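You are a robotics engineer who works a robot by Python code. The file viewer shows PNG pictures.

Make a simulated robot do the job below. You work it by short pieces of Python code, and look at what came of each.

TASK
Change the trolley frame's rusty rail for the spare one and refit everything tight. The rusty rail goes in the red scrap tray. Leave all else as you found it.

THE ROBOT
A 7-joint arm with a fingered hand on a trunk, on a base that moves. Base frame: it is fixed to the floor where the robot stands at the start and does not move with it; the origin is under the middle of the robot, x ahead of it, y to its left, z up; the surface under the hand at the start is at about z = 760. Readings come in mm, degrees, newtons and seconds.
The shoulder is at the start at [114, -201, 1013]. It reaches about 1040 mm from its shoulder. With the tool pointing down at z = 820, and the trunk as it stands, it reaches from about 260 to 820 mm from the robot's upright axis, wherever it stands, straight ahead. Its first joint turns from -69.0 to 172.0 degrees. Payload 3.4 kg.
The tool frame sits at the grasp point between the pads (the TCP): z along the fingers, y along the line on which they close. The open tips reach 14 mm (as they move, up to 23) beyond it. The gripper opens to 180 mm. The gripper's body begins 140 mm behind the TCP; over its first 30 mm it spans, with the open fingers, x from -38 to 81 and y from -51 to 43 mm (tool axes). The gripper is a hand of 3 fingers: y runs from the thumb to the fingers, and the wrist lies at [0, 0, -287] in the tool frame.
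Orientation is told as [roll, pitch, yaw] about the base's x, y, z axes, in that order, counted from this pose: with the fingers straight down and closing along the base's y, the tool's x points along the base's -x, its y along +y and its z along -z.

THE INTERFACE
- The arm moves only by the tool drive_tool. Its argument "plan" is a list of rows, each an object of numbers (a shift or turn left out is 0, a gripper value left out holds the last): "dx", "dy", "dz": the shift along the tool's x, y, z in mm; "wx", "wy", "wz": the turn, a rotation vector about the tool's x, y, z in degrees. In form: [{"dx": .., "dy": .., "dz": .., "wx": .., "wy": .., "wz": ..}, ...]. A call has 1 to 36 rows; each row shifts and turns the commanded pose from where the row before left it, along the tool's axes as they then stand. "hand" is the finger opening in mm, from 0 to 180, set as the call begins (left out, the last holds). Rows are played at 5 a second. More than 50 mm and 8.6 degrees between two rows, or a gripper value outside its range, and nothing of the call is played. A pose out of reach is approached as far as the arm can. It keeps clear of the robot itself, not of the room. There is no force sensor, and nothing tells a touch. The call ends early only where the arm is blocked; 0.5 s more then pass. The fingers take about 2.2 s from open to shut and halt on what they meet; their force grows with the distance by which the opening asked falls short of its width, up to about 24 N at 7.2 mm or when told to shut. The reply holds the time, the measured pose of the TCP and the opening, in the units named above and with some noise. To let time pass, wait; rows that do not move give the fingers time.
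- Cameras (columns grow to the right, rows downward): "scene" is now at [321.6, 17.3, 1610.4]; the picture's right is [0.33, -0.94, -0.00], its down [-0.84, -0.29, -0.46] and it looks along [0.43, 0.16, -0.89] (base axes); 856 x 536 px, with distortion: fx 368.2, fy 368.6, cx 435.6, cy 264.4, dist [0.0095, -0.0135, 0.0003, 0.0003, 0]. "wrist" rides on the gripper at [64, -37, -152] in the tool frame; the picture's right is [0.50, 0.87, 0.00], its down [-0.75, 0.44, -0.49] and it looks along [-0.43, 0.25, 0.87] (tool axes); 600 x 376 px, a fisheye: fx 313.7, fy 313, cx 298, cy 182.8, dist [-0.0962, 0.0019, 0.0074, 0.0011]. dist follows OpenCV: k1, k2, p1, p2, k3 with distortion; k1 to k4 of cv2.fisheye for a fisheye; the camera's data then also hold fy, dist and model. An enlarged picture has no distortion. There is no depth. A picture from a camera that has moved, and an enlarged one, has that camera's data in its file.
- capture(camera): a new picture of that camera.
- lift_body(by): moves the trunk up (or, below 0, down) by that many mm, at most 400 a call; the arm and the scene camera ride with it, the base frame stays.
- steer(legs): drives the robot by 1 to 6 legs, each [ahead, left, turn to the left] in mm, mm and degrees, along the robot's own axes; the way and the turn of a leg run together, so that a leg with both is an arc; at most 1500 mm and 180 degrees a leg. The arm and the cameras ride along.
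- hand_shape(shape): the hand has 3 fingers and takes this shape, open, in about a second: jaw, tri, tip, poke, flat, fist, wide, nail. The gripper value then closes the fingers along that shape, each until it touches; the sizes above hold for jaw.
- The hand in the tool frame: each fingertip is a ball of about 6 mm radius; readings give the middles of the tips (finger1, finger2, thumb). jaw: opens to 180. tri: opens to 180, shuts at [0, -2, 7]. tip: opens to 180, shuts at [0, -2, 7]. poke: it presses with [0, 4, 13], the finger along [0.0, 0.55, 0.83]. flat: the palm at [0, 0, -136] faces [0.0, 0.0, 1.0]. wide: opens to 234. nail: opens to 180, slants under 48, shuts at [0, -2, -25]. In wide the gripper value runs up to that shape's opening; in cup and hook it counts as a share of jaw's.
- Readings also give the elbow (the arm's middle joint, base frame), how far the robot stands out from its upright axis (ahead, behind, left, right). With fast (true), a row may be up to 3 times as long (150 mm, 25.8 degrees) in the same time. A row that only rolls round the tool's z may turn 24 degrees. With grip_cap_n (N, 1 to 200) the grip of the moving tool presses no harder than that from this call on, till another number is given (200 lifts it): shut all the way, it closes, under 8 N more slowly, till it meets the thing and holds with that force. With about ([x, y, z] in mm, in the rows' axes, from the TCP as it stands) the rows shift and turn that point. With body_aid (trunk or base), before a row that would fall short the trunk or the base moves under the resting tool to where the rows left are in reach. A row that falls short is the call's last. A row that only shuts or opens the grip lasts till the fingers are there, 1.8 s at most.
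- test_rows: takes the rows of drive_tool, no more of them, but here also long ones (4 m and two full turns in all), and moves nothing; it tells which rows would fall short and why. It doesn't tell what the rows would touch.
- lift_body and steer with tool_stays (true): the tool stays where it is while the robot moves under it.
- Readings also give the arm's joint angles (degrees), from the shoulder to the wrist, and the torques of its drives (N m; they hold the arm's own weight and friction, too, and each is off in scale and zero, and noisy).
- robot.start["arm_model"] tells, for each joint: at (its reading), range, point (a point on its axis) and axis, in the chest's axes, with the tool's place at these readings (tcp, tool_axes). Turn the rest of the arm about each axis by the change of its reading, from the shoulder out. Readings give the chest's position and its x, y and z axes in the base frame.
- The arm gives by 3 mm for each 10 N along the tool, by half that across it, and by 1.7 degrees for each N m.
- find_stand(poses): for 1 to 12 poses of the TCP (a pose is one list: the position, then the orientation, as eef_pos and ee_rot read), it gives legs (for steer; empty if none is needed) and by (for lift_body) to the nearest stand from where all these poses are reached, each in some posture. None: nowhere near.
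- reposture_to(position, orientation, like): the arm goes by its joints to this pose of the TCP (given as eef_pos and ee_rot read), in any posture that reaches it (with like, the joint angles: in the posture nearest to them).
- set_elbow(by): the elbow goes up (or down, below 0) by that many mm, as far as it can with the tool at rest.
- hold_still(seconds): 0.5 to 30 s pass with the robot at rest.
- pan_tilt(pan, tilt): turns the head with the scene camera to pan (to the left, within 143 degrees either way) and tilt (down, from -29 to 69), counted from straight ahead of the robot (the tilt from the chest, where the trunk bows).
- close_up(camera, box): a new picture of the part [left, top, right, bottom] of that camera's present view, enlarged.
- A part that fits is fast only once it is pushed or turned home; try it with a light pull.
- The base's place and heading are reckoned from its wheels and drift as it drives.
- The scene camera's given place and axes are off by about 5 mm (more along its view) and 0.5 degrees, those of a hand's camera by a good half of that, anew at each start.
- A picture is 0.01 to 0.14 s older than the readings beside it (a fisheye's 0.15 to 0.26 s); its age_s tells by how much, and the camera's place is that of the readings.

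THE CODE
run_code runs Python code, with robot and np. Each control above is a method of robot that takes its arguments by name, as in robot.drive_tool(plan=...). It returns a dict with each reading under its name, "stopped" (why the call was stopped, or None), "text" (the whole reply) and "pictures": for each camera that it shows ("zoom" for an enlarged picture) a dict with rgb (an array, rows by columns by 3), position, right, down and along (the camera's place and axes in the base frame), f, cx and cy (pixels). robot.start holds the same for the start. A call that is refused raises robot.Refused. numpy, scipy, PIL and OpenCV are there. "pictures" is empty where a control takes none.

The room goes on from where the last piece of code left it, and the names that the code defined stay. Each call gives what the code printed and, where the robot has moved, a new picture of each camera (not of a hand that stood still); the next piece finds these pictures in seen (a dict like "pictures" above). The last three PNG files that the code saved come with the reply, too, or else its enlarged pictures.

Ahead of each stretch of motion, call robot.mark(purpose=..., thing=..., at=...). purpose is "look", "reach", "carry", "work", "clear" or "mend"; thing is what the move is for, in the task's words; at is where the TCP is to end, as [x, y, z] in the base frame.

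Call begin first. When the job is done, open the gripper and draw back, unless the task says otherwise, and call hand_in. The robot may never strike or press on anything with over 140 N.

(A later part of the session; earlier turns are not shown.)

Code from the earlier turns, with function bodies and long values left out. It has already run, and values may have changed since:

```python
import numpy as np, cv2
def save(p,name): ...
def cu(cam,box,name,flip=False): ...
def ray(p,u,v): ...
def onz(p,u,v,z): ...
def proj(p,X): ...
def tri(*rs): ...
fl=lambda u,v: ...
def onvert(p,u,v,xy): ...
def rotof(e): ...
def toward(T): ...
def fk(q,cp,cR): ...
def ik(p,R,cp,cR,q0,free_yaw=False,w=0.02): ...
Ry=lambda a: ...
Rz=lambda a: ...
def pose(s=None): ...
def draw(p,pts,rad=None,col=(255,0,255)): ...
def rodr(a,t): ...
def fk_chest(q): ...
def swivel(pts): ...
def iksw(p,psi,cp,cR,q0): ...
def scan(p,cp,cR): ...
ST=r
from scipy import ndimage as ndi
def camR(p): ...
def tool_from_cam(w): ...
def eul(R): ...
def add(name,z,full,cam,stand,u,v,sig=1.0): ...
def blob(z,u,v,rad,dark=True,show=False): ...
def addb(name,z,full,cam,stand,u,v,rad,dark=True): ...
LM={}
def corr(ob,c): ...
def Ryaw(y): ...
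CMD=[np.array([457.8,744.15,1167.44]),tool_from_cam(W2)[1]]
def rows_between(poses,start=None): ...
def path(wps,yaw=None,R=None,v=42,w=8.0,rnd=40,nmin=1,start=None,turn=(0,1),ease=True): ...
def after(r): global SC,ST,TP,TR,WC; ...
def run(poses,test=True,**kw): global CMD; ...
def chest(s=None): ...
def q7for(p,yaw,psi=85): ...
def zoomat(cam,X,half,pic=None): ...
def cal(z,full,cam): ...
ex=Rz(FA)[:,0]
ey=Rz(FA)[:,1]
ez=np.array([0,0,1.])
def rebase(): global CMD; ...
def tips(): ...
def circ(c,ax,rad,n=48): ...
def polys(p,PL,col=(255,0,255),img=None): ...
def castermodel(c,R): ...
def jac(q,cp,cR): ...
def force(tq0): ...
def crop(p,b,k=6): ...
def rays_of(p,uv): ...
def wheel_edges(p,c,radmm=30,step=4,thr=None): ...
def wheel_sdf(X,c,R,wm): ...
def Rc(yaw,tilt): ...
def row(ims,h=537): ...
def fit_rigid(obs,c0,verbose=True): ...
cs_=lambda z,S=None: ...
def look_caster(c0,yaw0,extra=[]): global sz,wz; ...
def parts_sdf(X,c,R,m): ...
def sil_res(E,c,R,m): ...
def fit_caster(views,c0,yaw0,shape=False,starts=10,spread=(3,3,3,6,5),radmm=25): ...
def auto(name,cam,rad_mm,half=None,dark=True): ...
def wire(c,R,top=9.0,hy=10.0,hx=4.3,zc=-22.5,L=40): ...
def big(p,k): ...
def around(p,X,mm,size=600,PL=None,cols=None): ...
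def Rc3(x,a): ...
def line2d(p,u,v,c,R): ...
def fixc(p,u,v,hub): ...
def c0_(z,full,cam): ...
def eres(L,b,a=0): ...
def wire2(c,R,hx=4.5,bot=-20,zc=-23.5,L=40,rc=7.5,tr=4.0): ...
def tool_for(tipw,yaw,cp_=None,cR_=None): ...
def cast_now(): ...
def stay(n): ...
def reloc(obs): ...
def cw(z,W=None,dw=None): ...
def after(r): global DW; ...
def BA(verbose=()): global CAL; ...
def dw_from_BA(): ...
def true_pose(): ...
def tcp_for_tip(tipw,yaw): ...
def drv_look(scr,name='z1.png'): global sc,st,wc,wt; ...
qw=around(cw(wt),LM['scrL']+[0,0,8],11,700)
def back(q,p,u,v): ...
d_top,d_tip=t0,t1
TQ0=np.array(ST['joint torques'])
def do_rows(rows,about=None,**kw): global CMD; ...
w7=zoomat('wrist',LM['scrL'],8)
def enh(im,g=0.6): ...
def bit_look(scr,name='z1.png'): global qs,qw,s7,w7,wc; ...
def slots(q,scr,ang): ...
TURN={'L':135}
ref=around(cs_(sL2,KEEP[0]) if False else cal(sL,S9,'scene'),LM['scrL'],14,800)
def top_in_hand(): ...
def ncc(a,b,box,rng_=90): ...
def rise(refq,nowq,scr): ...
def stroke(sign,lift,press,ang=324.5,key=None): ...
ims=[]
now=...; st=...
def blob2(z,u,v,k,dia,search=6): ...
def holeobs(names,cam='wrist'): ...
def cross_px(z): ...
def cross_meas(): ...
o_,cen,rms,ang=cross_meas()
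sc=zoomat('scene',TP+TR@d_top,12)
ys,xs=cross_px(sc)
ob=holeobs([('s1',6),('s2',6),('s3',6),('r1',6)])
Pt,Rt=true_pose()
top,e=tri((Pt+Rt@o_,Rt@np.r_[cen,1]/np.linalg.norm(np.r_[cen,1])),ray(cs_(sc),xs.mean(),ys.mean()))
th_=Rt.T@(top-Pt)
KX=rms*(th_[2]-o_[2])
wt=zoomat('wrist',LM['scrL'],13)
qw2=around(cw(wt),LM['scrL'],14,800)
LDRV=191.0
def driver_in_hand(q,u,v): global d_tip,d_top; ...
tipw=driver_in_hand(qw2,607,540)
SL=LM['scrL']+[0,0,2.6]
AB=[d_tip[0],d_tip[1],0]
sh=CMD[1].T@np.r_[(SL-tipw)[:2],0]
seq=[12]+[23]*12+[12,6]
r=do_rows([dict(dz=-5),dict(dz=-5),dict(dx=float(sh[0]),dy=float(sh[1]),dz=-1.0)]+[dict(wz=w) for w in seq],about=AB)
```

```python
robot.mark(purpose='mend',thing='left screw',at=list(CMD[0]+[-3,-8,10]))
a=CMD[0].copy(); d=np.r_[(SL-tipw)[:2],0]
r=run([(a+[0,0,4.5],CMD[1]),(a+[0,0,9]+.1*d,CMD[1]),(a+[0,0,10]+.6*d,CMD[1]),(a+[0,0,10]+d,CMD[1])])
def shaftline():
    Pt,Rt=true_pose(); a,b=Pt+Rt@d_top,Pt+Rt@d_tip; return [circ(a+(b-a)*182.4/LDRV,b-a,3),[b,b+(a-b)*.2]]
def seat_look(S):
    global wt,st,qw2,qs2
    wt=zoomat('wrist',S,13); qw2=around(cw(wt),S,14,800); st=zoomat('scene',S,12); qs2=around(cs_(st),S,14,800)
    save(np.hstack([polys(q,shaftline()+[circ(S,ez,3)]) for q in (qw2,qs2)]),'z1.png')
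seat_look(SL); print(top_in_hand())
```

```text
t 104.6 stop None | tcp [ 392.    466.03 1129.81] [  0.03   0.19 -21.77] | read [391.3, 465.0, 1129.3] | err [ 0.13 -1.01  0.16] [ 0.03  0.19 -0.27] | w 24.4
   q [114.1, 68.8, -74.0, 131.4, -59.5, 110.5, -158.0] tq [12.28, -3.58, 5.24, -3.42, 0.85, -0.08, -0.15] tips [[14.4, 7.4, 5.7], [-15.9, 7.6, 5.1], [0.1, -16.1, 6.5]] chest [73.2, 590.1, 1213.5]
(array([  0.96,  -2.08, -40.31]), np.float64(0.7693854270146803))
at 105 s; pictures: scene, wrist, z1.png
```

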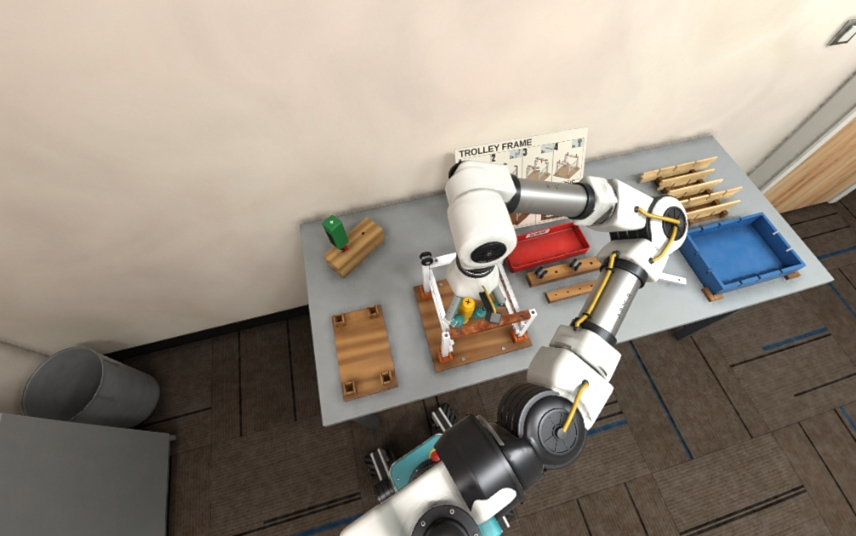

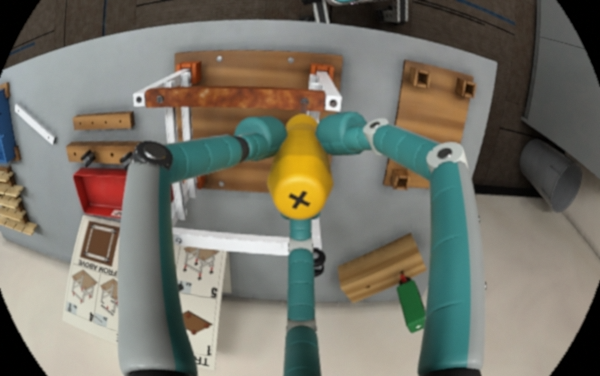

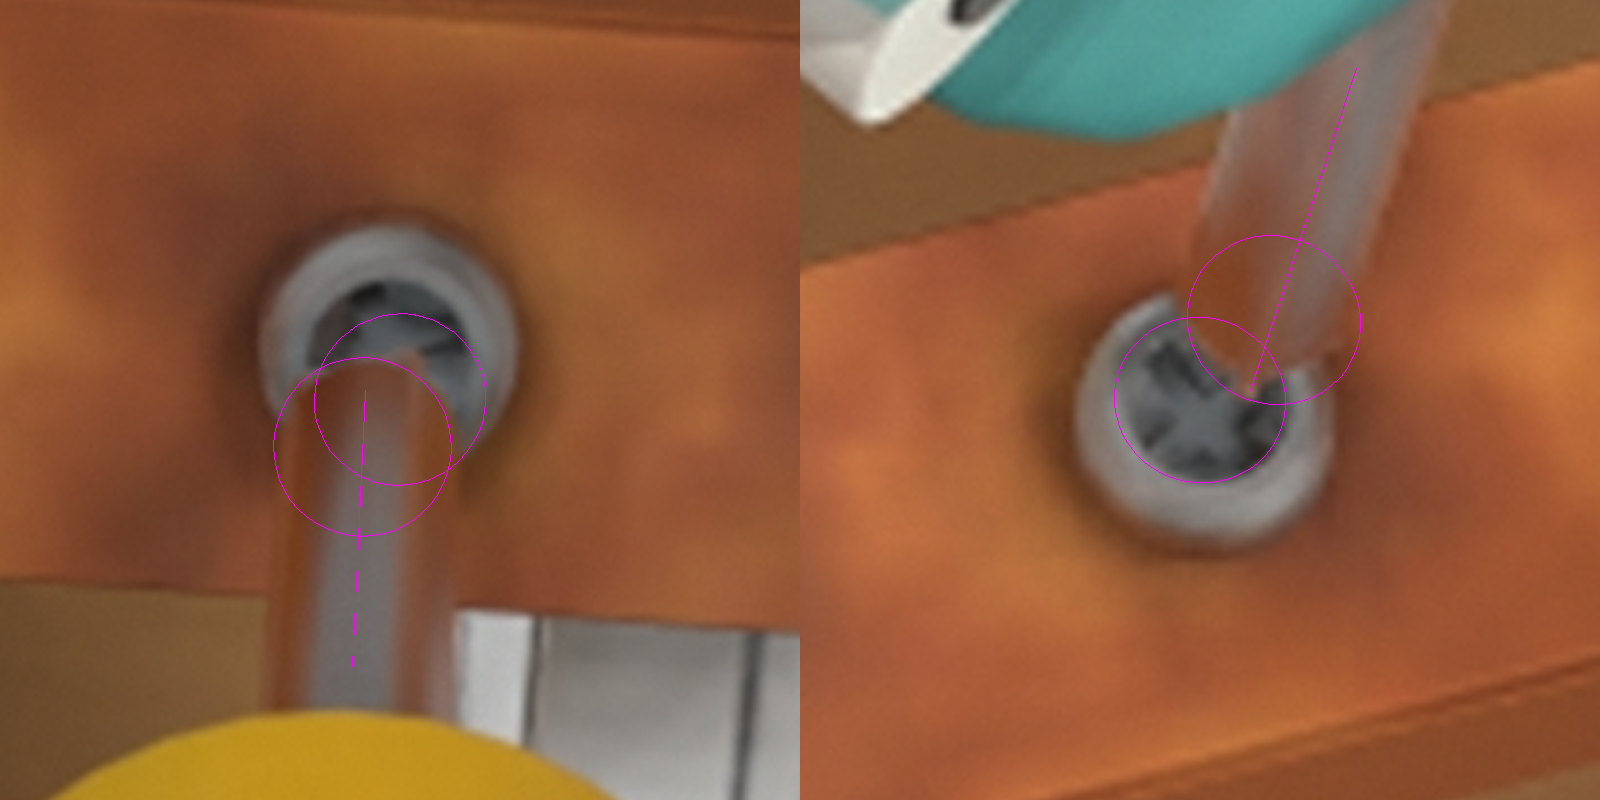

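```python
TQ0=np.array(ST['joint torques'])
a=CMD[0]+[-0.2,1.1,0]; sh=CMD[1]@np.r_[d_tip[:2],0]
robot.mark(purpose='mend',thing='left screw',at=list(a+sh+[0,0,-9.5]))
r=run([(a+[0,0,-2.5],CMD[1]),(a+[0,0,-6],CMD[1]),(a+[0,0,-8.5],CMD[1]),(a+[0,0,-9.5],CMD[1])]+[(a+[0,0,-9.5]+sh*f,CMD[1]) for f in (.3,.7,1)])
print('force',force(TQ0),top_in_hand()); seat_look(SL)
```

```text
t 106.4 stop None | tcp [ 395.83  472.12 1123.16] [ -0.16   0.3  -21.81] | read [394.7, 470.8, 1122.4] | err [-1.31 -0.11  3.01] [-0.16  0.3  -0.31] | w 24.4
   q [112.9, 68.2, -74.3, 131.1, -60.7, 109.8, -158.0] tq [10.51, -4.08, 3.28, -2.21, -0.08, -0.31, -0.14] tips [[14.3, 5.8, 6.4], [-14.2, 7.4, 5.2], [0.1, -16.1, 6.5]] chest [73.1, 589.8, 1213.9]
force [ 1.24  0.82 -9.27] (array([  0.66,  -0.74, -40.48]), np.float64(0.007762166599215423))
at 106 s; pictures: scene, wrist, z1.png
```

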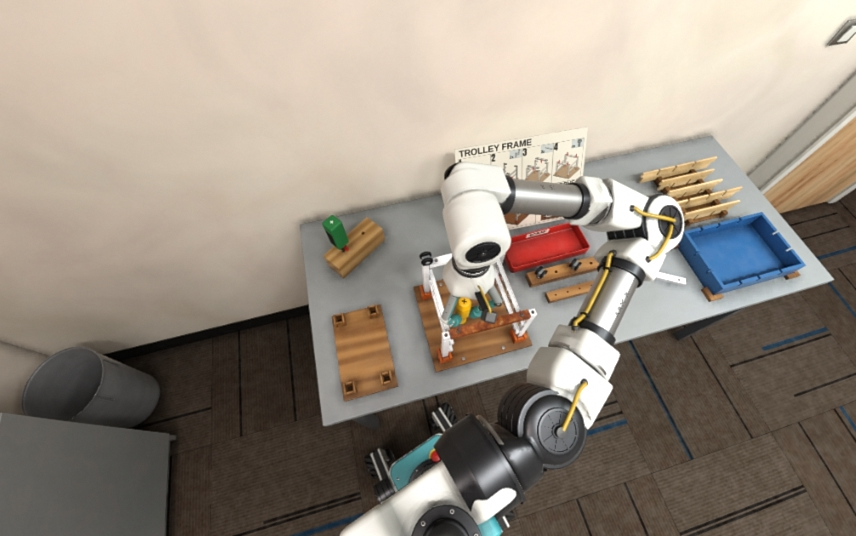

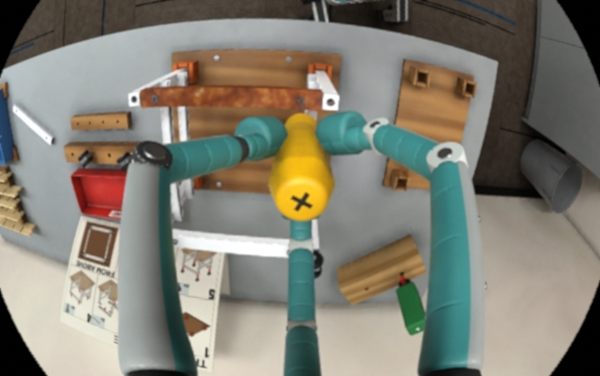

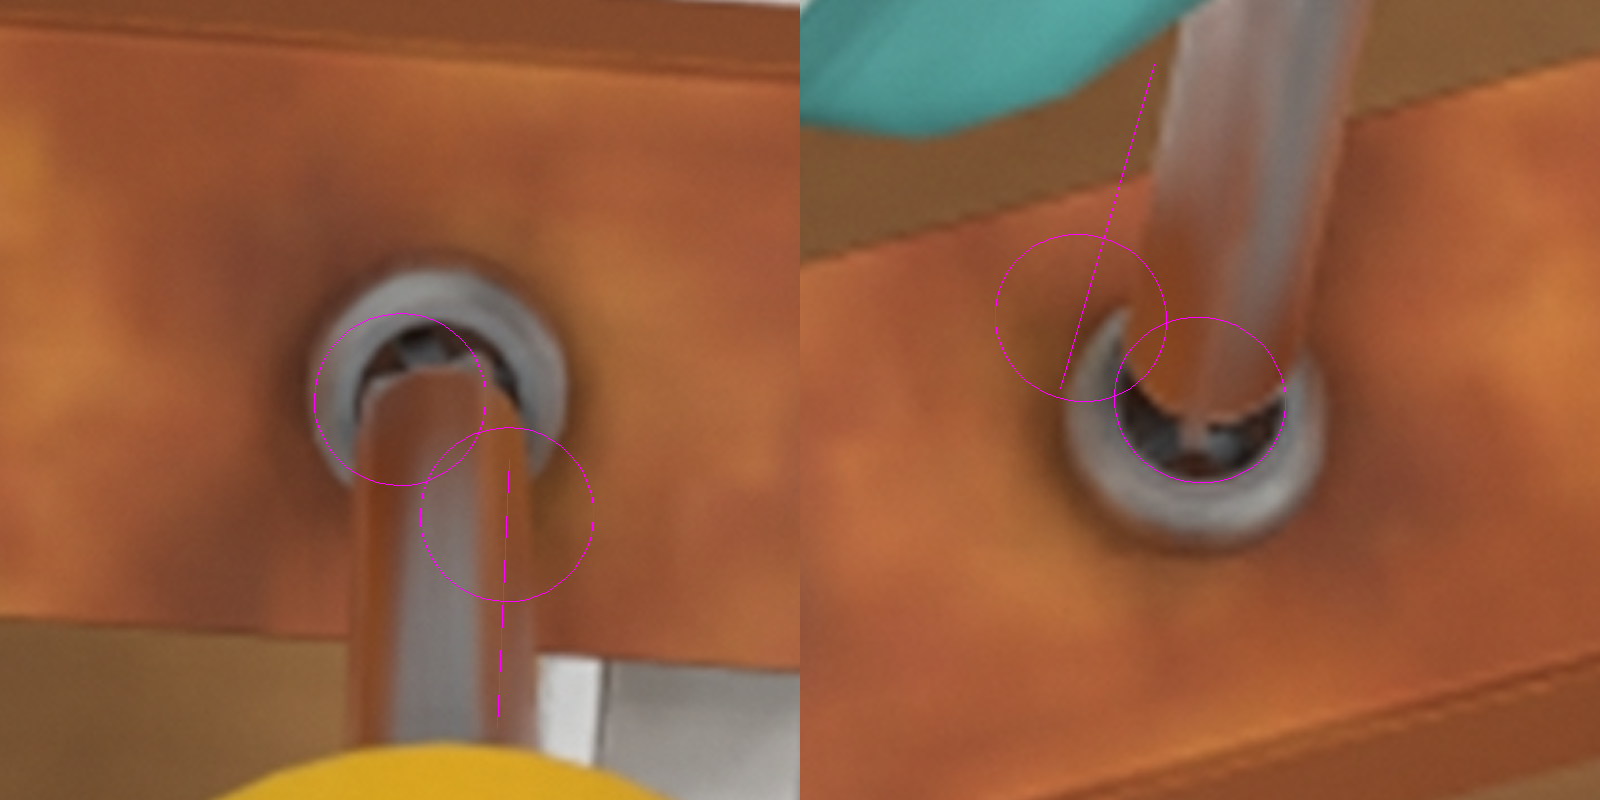

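```python
TURN['L']=980; AB=[-2.0,2.0,0]
def rise2(S):
    """height of the head over the rail, from the recess's near rim and the rail's near edge"""
    st=zoomat('scene',S,12); return around(cs_(st),S,14,800)
robot.mark(purpose='work',thing='left screw',at=list(CMD[0]+[0,0,0]))
stroke(+1,3.2,3.7,key='L'); now=rise2(LM['scrL']); print(top_in_hand())
bit_look(SL); save(np.hstack([ims[0],now['rgb']]),'z2.png')
```

```text
t 114.3 stop None | tcp [ 396.45  472.49 1123.47] [ -0.06   0.27 -21.92] | read [395.0, 471.9, 1123.1] | err [-0.69  0.27  3.82] [-0.06  0.27 -0.42] | w 24.7
   q [114.5, 68.4, -76.1, 131.1, -60.6, 109.3, -158.4] tq [10.71, -3.66, 3.59, -2.12, 0.14, -0.29, -0.14] tips [[14.6, 7.8, 5.4], [-16.2, 8.5, 5.0], [0.1, -16.1, 6.5]] chest [73.0, 589.9, 1213.8]
force [ 0.66  0.72 -8.2 ] {'L': 1304.5}
(array([ -0.32,   0.66, -40.08]), np.float64(-0.11881145026141954))
at 114 s; pictures: scene, wrist, z1.png, z2.png
```

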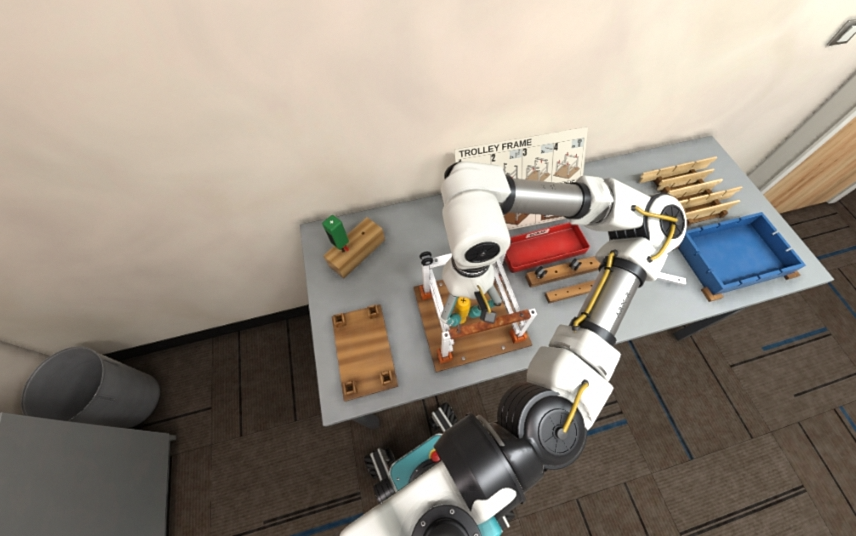

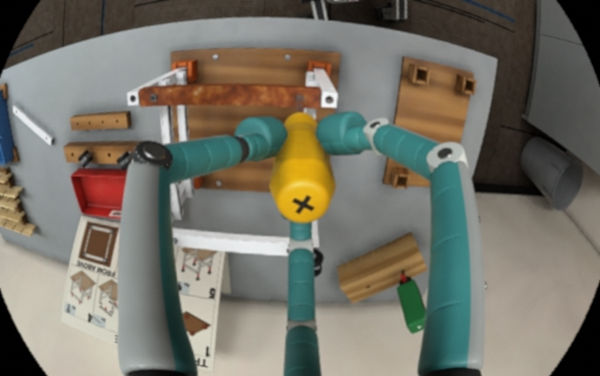

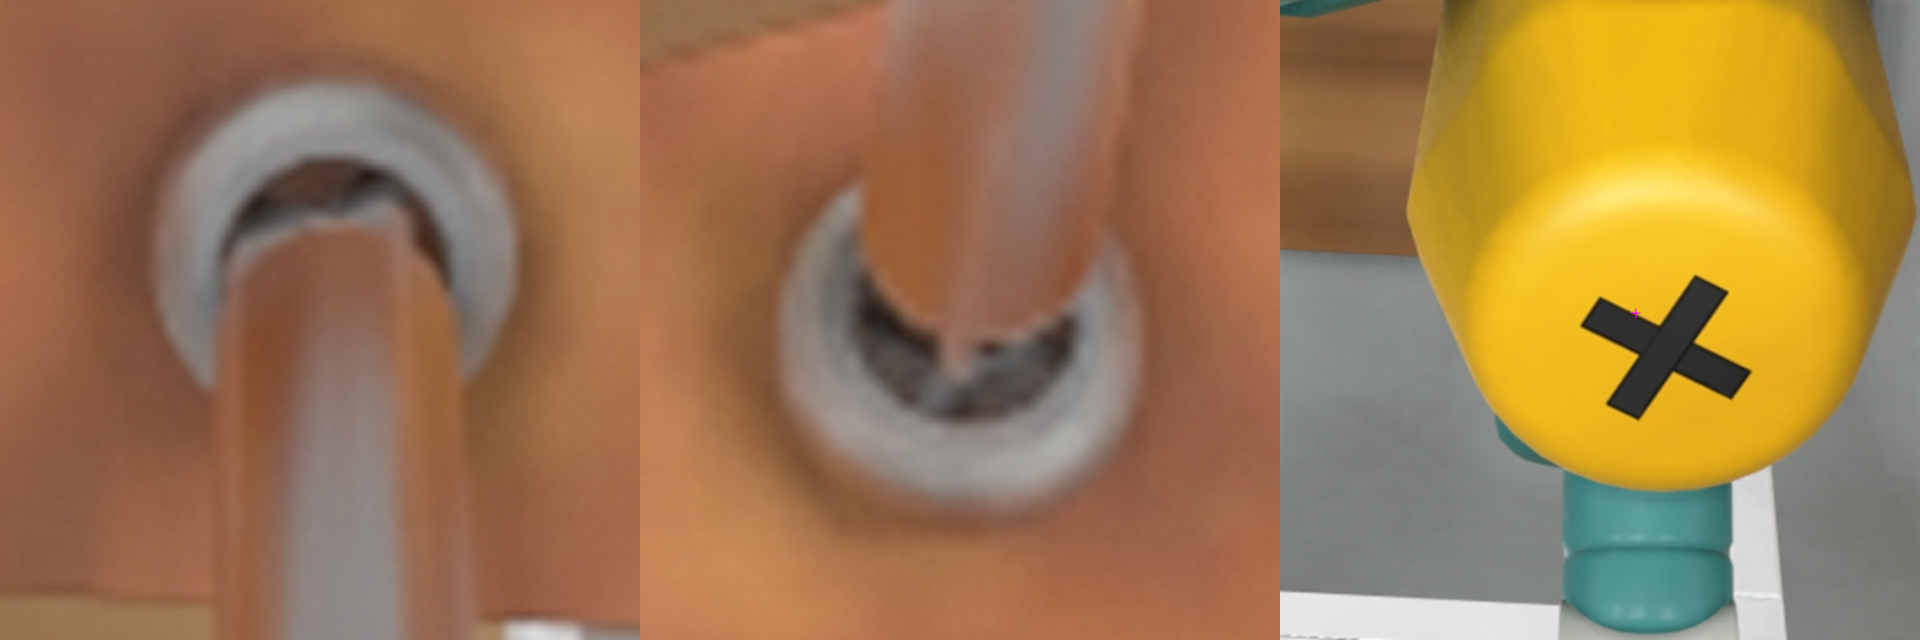

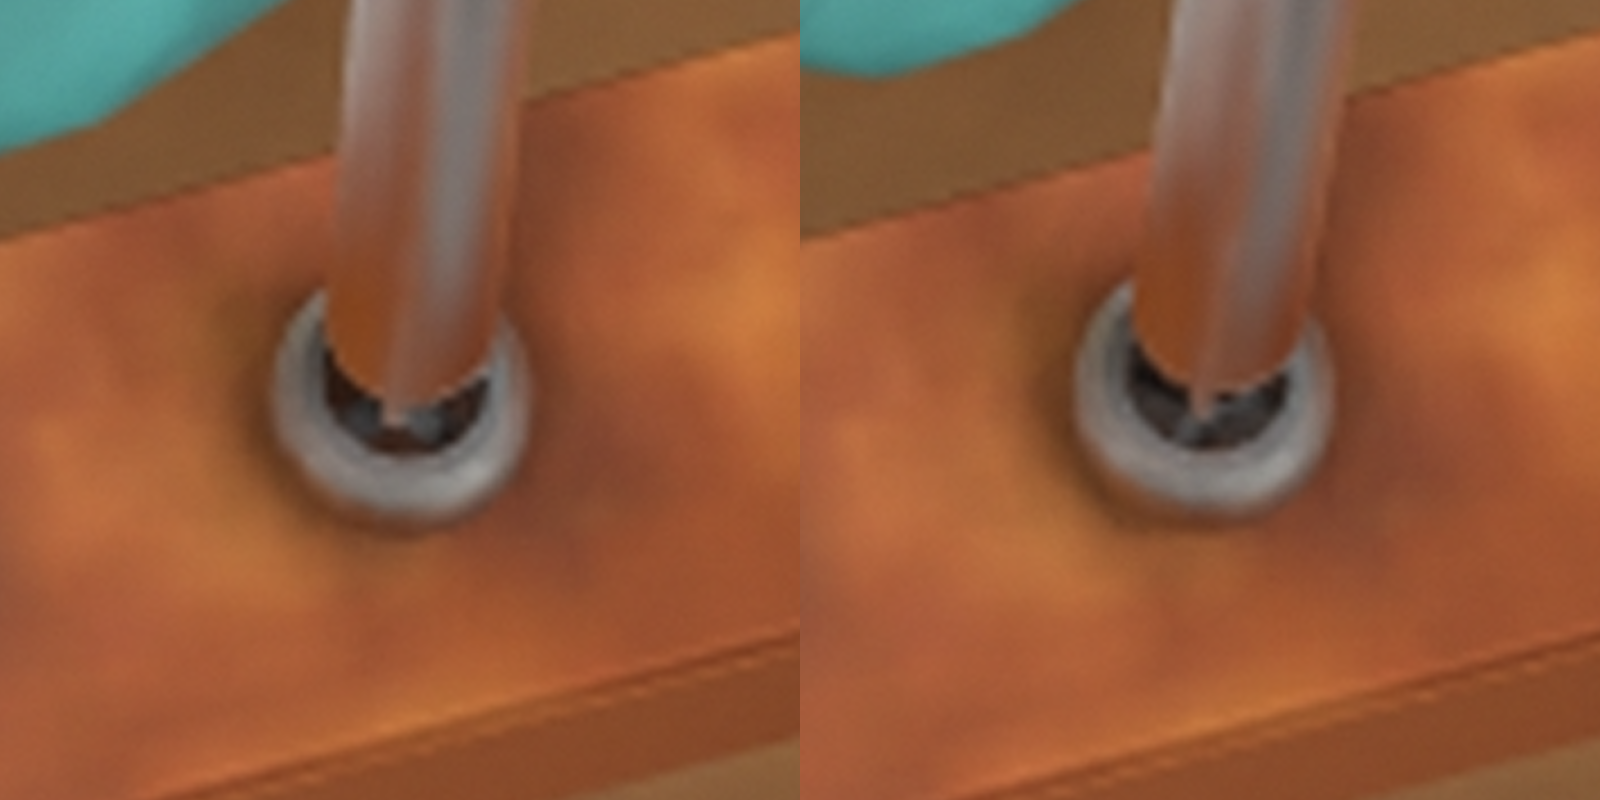

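```python
from scipy.ndimage import map_coordinates as mc
def head_height(q,S,dbg=False):
    im=cv2.GaussianBlur(q['rgb'],(0,0),2).astype(float); g=im.mean(2); red=im[...,0]-im[...,2]
    k=q['f']/((S-q['position'])@q['along'])
    # head: grey disc; take its centre first
    m=ndi.binary_opening((red<28)&(im[...,1]-im[...,0]<12),iterations=4); yy,xx=np.mgrid[:800,:800]
    up=proj(q,S+ez)-proj(q,S); un=up/np.linalg.norm(up)
    best=None
    th=np.radians(np.linspace(-75,75,31)); base=np.arctan2(-un[1],-un[0])
    # recess rim (radius 3 mm, in the plane z): search the centre in the plane of the head's top
    dirs=[]
    for t in np.radians(np.arange(0,360,6)):
        v=proj(q,S+np.array([np.cos(t),np.sin(t),0]))-proj(q,S)
        if (v@-un)/np.linalg.norm(v)>0.15: dirs.append(v)
    dirs=np.array(dirs)
    def score(c): 
        a=c+dirs*3.2; b=c+dirs*2.75; return np.mean(mc(g,[a[:,1],a[:,0]],order=1)-mc(g,[b[:,1],b[:,0]],order=1))
    c=max(((i,j) for i in range(300,500,4) for j in range(280,500,4)),key=lambda c:score(np.array(c,float)))
    c=np.array(max(((c[0]+i,c[1]+j) for i in np.arange(-4,4.1,.5) for j in np.arange(-4,4.1,.5)),key=lambda c:score(np.array(c))))
    # rail's far edge, at the top face
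    Z=np.r_[S[:2],968.2]; offs=[]
    for yv in (-11,-9,-7,7,9,11):
        ts=np.arange(7.5,13.5,.05); P_=np.array([proj(q,Z+ey*yv+ex*t) for t in ts])
        if P_.min()<2 or P_.max()>797: continue
        pr=mc(im[...,0],[P_[:,1],P_[:,0]],order=1); tl=mc(im[...,1]-im[...,0],[P_[:,1],P_[:,0]],order=1)
        if tl.max()>0: continue
        offs.append(ts[np.argmax(np.abs(np.gradient(ndi.gaussian_filter1d(pr,2))))])
    edge=np.median(offs); o,d=ray(q,*c); x0=edge-10.5
    t=(x0-(o-Z)@ex)/(d@ex); X=o+t*d
    return round(float(X[2]-968.2),2),c,np.round(offs,2)
print('ref',head_height(ref,LM['scrL'])); 
for im in ims: print(head_height(dict(now,rgb=im),LM['scrL']))
print(head_height(now,LM['scrL']))
```

```text
ref (5.66, array([407. , 386.5]), array([10.75, 10.7 , 10.75, 10.9 , 10.9 ]))
(7.72, array([405. , 374.5]), array([10.5 , 10.55,  8.35, 10.65, 10.7 ]))
(7.81, array([404.5, 371. ]), array([10.7 , 10.5 , 10.65]))
(8.01, array([407.5, 368.5]), array([10.6 , 10.85, 12.55, 10.65, 10.65]))
at 114 s; pictures: none, as the robot has not moved
```

```python
robot.mark(purpose='work',thing='left screw',at=list(CMD[0]+[0,0,-1.5]))
seq=[12]+[(300-30)/12]*12+[12,6]
r=do_rows([dict(dz=-2.2),dict(dz=-1.4)]+[dict(wz=w) for w in seq],about=AB); after(r); print('force',force(TQ0))
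n1=rise2(LM['scrL']); print(head_height(n1,LM['scrL']))
r=do_rows([dict(dz=3),dict(dz=2.4)]+[dict(wz=-w) for w in seq[::-1]],about=AB); after(r); print('force',force(TQ0))
n2=rise2(LM['scrL']); print(head_height(n2,LM['scrL'])); TURN['L']+=300
save(np.hstack([cv2.resize(q['rgb'],(640,640)) for q in (now,n1,n2)]),'z1.png')
```

```text
t 118.3 stop None | tcp [ 399.08  469.19 1123.75] [-0.15  0.23 38.14] | read [398.0, 468.7, 1124.7] | err [-0.34 -1.35  0.5 ] [-0.15  0.23 -0.36] | w 24.5
   q [139.2, 69.5, -104.3, 131.3, -58.9, 101.8, 135.6] tq [12.03, -8.66, 5.24, -4.05, 0.96, -0.27, -0.06] tips [[14.6, 7.8, 5.4], [-15.3, 8.8, 5.4], [0.1, -16.1, 6.5]] chest [71.4, 588.3, 1214.5]
force [-0.07  0.82  1.04]
(8.23, array([409.5, 368.5]), array([10.6 , 10.85,  8.7 , 10.7 , 10.6 ]))
t 122.2 stop None | tcp [ 396.5   473.55 1122.41] [ -0.21   0.05 -21.74] | read [395.5, 472.6, 1123.1] | err [-0.65  1.32  4.56] [-0.21  0.05 -0.24] | w 25.6
   q [115.8, 68.3, -77.6, 131.0, -60.6, 109.0, -158.9] tq [9.12, -3.63, 2.07, -0.6, -0.32, -0.25, -0.15] tips [[14.0, 8.1, 6.7], [-16.1, 9.9, 6.7], [0.2, -13.9, 6.0]] chest [72.6, 590.5, 1213.1]
force [  0.62   0.51 -15.71]
(8.81, array([411., 363.]), array([10.6 , 10.95,  8.1 , 10.55, 10.7 ]))
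at 122 s; pictures: scene, wrist, z1.png
```

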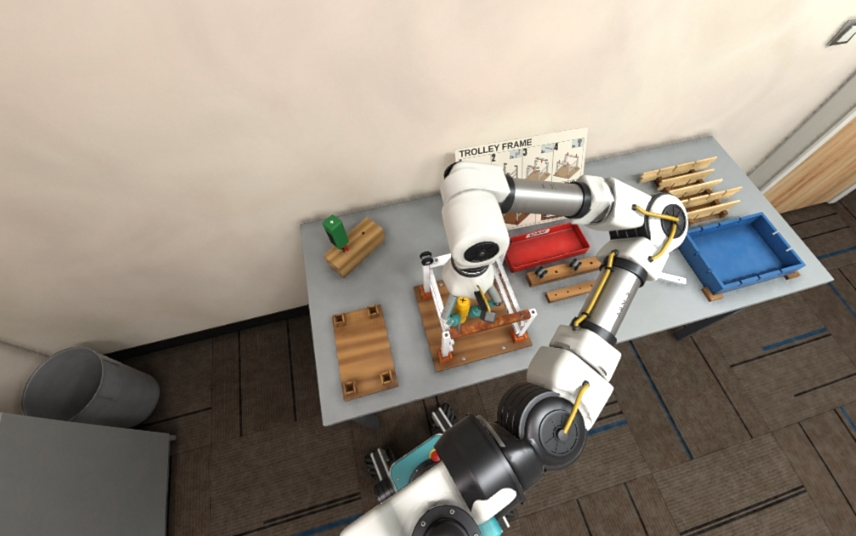

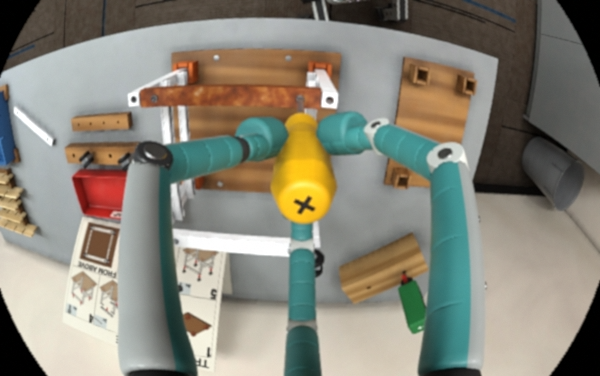

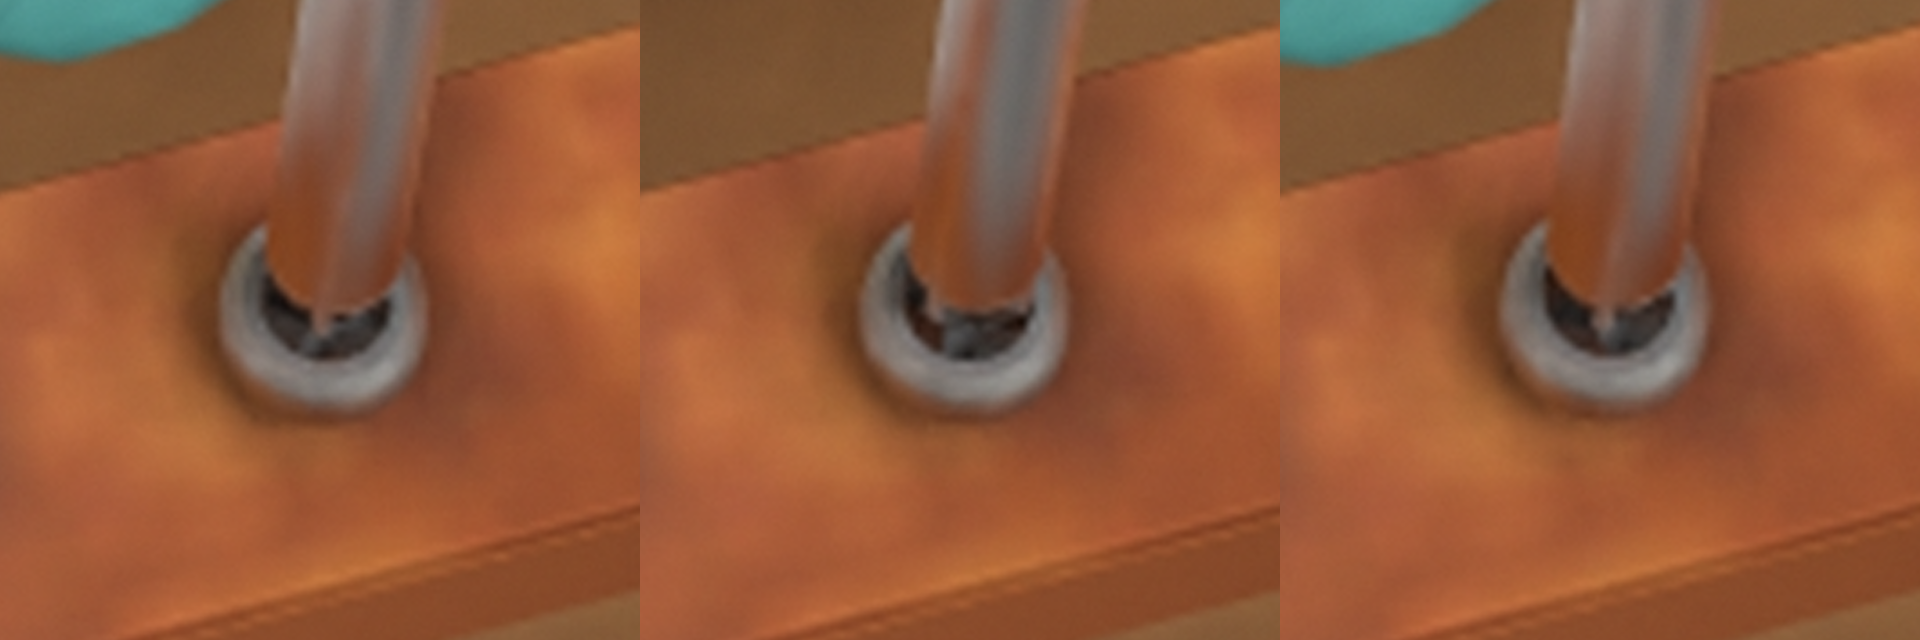

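```python
def unscrew(key,S0_,n,hprev,press=5.3):
    ims=[]
    for k in range(n):
        F=-force(TQ0)[2]; e=TP[2]-CMD[0][2]; lift=float(np.clip(0.5*(F/3.0)+0.5*e+0.3,3.5,6.0))
        robot.mark(purpose='work',thing=('left' if key=='L' else 'right')+' screw',at=list(CMD[0]+[0,0,lift-press]))
        stroke(+1,lift,press,key=key); q=rise2(S0_); h=head_height(q,S0_); F=-force(TQ0)[2]
        print('   lift',round(lift,1),'height',h,'top',top_in_hand()[0]); ims.append(cv2.resize(q['rgb'],(480,480)))
        stop=F<10 or h[0]-hprev<0.3; hprev=h[0]
        if stop: break
    save(np.hstack(ims),'z1.png'); return hprev
hL=unscrew('L',LM['scrL'],3,8.81)
```

```text
t 130.0 stop None | tcp [ 396.86  473.2  1123.22] [  0.09   0.12 -21.94] | read [395.8, 472.3, 1123.5] | err [-0.29  0.98  5.48] [ 0.09  0.12 -0.44] | w 25.5
   q [114.3, 68.6, -76.3, 131.3, -61.1, 109.0, -158.7] tq [8.96, -3.53, 2.53, -0.7, -0.2, -0.2, -0.12] tips [[14.0, 8.1, 6.7], [-14.9, 9.8, 5.9], [0.3, -13.7, 4.6]] chest [71.1, 589.3, 1216.9]
force [  0.51   0.42 -14.45] {'L': 1929.0}
   lift 5.2 height (9.37, array([409. , 357.5]), array([10.45, 10.55,  8.1 , 10.6 , 10.65])) top [ -0.44   3.13 -40.93]
t 137.9 stop None | tcp [ 396.87  473.23 1123.11] [ -0.04   0.14 -21.92] | read [395.7, 472.3, 1123.3] | err [-0.27  1.01  5.22] [-0.04  0.14 -0.42] | w 25.3
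   q [115.1, 68.6, -77.2, 131.2, -60.9, 108.8, -158.9] tq [8.97, -3.5, 2.56, -1.05, -0.24, -0.29, -0.09] tips [[14.0, 8.1, 6.7], [-14.9, 9.8, 5.9], [0.6, -13.7, 5.9]] chest [71.3, 589.3, 1216.5]
force [  0.75   0.72 -13.92] {'L': 2253.5}
   lift 5.4 height (11.11, array([413.5, 348. ]), array([10.4 , 10.35,  7.7 , 10.55, 10.45])) top [ -0.11   2.97 -41.38]
t 145.7 stop None | tcp [ 397.37  471.18 1124.13] [  0.05   0.   -22.26] | read [395.1, 470.7, 1123.8] | err [ 0.22 -1.05  6.3 ] [ 0.05  0.   -0.76] | w 25.4
   q [117.3, 68.9, -79.3, 131.2, -60.7, 108.3, -158.9] tq [9.06, -4.68, 2.61, -1.13, -0.26, -0.23, -0.12] tips [[14.0, 8.1, 6.7], [-14.9, 9.8, 5.9], [0.6, -13.7, 5.9]] chest [72.1, 589.1, 1213.3]
force [  0.94   0.57 -13.56] {'L': 2578.0}
   lift 5.2 height (9.63, array([407. , 357.5]), array([10.5 , 10.8 ,  7.8 , 10.6 , 10.55])) top [ -0.68   2.86 -41.48]
at 146 s; pictures: scene, wrist, z1.png
```

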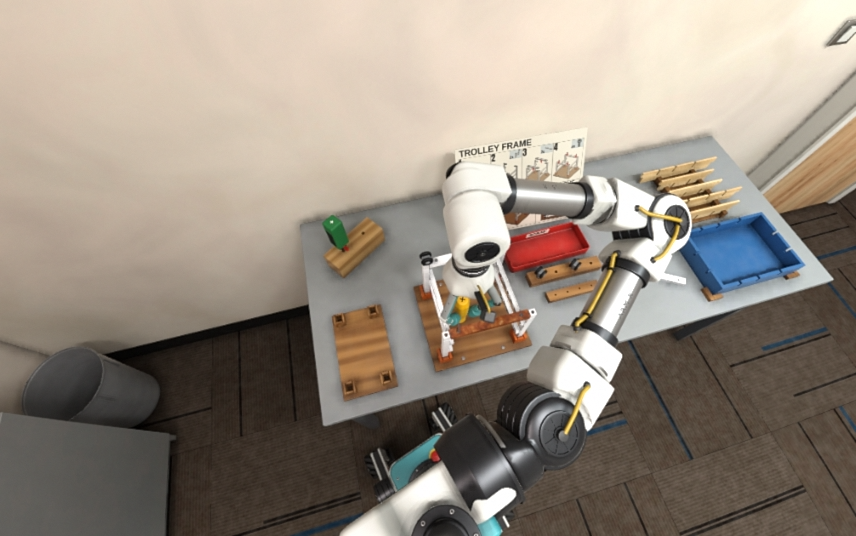

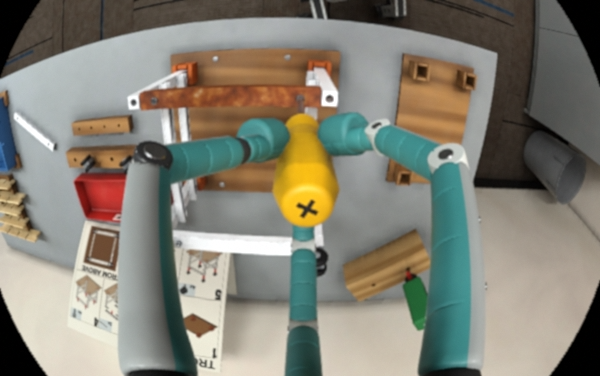

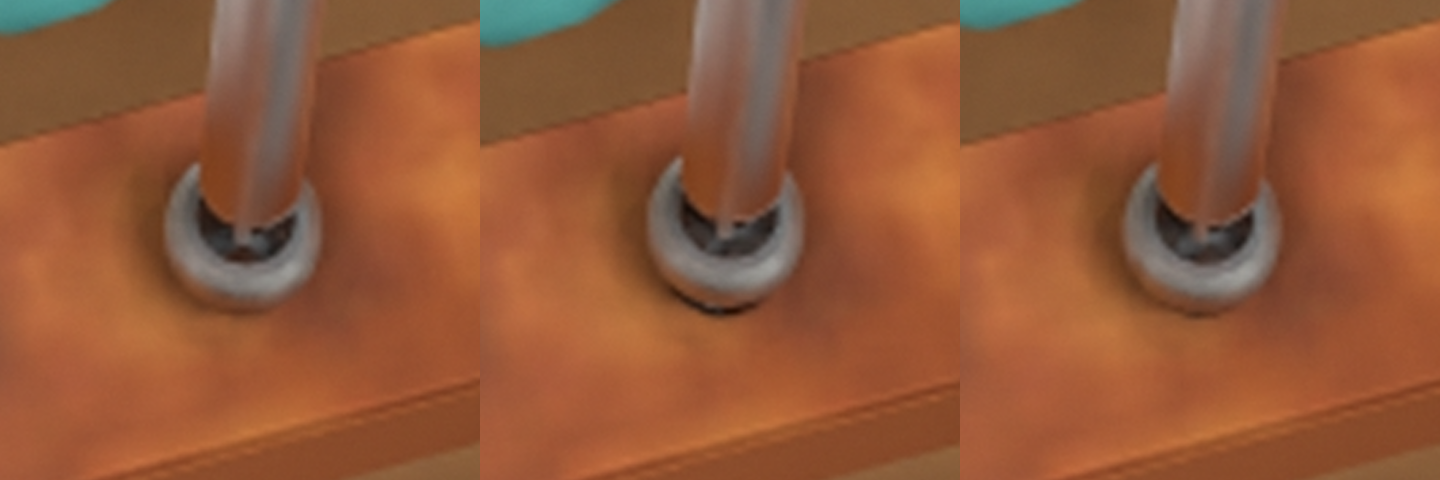

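```python
robot.mark(purpose='clear',thing='left screw',at=list(CMD[0]+[0,0,24]))
r=run(path([CMD[0]+[0,0,24]],v=6))
SL=LM['scrL']+[0,0,4]; seat_look(SL); print(top_in_hand())
```

```text
t 147.2 stop None | tcp [ 395.65  471.66 1142.33] [  0.01   0.15 -21.68] | read [394.9, 471.2, 1141.3] | err [-1.49 -0.57  0.51] [ 0.01  0.15 -0.18] | w 24.7
   q [118.5, 67.5, -77.7, 129.4, -58.5, 110.2, -158.8] tq [13.55, -5.27, 5.48, -3.9, 0.96, -0.09, -0.04] tips [[14.3, 6.5, 5.6], [-14.9, 9.8, 5.9], [0.3, -15.2, 5.9]] chest [72.9, 590.7, 1212.7]
(array([ -0.15,   0.4 , -41.2 ]), np.float64(-1.4239392542946394))
at 147 s; pictures: scene, wrist, z1.png
```

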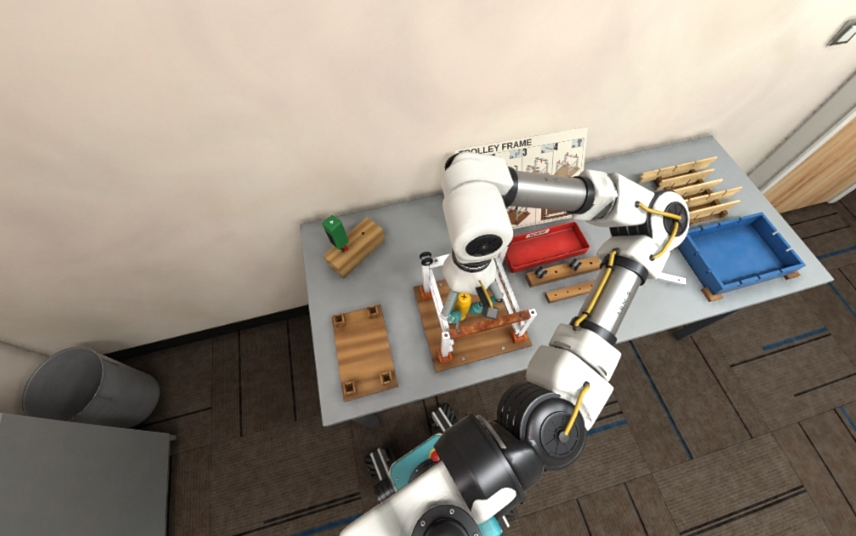

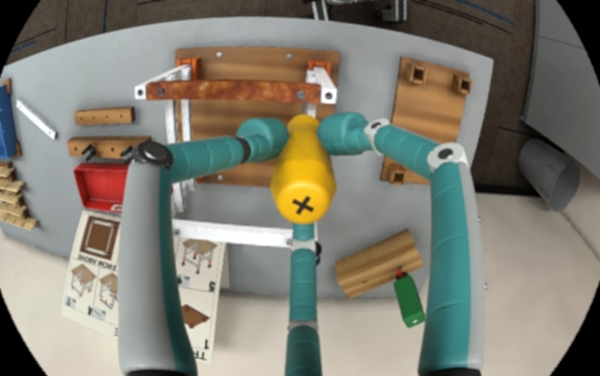

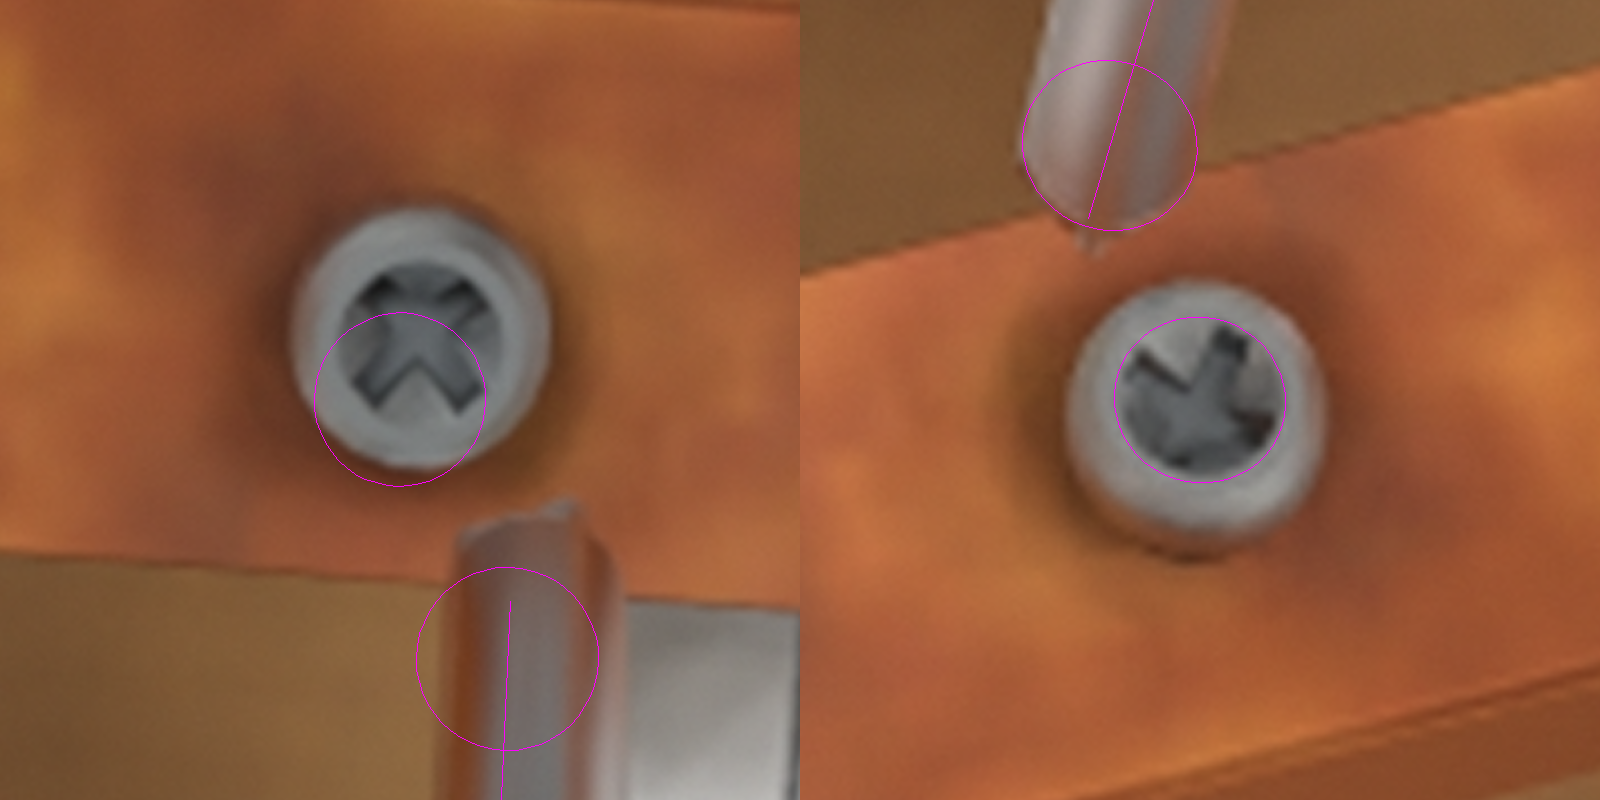

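```python
q=rise2(LM['scrL']); print(head_height(q,LM['scrL']))
# hand camera pose from the frame's own marks
LM['sockL']=LM['scrL']+30*ey+[0,0,-5.3]; LM['sockR']=LM['scrR']-30*ey+[0,0,-5.1]
wk=zoomat('wrist',LM['sockL'],13); wr=zoomat('wrist',LM['scrR'],13); sk=zoomat('scene',LM['sockL'],12)
qk=around(cw(wk),LM['sockL'],12,600); qr=around(cw(wr),LM['scrR'],12,600); qsk=around(cs_(sk),LM['sockL'],12,600)
save(np.hstack([qk['rgb'],qr['rgb'],qsk['rgb']]),'z1.png'); save(q['rgb'],'z2.png')
```

```text
(9.6, array([405.5, 356. ]), array([10.55, 10.6 , 10.45, 10.65, 10.65]))
at 147 s; pictures: z1.png, z2.png
```

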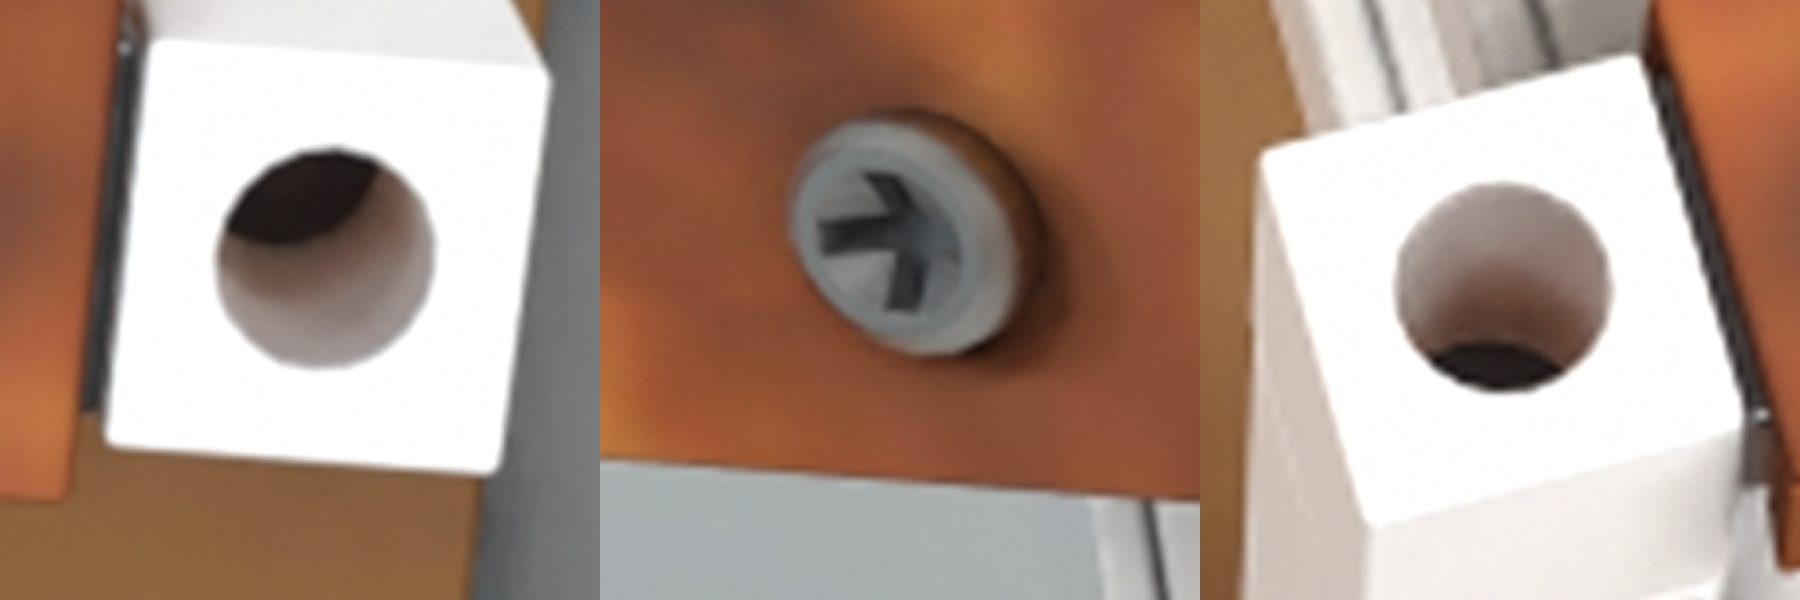

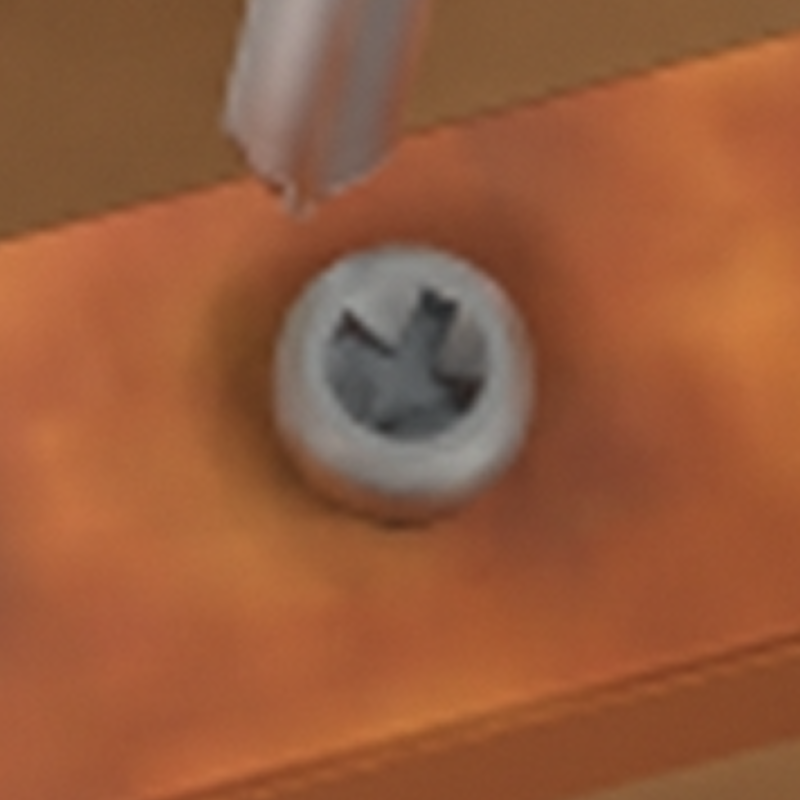

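```python
driver_in_hand(qw2,535,605)
def spin_path(wps,dyaw,nmin,rnd=10):
    p0,Ra=CMD; n=max(nmin,int(np.ceil(abs(dyaw)/23.0))+3)
    P=path(wps,nmin=n,rnd=rnd,v=45); n=len(P); k=np.arange(n); wt=np.minimum(1,np.minimum((k+1)/2.5,(n-k)/3.0)); f=np.cumsum(wt)/wt.sum()
    return [(p,Rz(dyaw*x)@Ra) for (p,_),x in zip(P,f)]
dy=-33-338.5; Rn=Rz(dy)@CMD[1]
pre=LM['scrR']+[0,0,6]-Rn@d_tip; print(pre)
P=spin_path([[pre[0],pre[1]+20,CMD[0][2]],pre],dy,10,rnd=15)
rows=rows_between(P); print(len(rows),max(abs(q['wz']) for q in rows),robot.test_rows(plan=rows)['text'].split('\n')[0])
robot.mark(purpose='carry',thing='yellow screwdriver to the right screw',at=list(pre))
r=run(P,fast=True); seat_look(LM['scrR']); print(top_in_hand())
```

```text
top [ -0.16   0.4  -41.19] tip [ -1.23   5.43 149.81]
[ 405.8   308.11 1128.85]
20 20.412 would fall short: row 12, 13, 14, 15, 16, 17, 18, 19, 20 (row 12: joint 1, 6 at its end (1 is at the shoulder); short by 8.0 mm and 14.0 degrees; another posture of the arm reaches the last pose; with body_aid the robot looks for a place from which the rows are in reach)
NOT RUN: would fall short: row 12, 13, 14, 15, 16, 17, 18, 19, 20 (row 12: joint 1, 6 at its end (1 is at the shoulder); short by 8.0 mm and 14.0 degrees; another posture of the arm reaches the last pose; with body_aid the robot looks for a place from which the rows are in reach)
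fingertips at the last pose, as now bent (base frame): [[396.0, 320.0, 1123.0], [422.0, 307.0, 1123.0], [395.0, 294.0, 1123.0]]
(array([ -0.15,   0.4 , -41.2 ]), np.float64(-1.4052148323011446))
at 147 s; pictures: scene, wrist, z1.png
```

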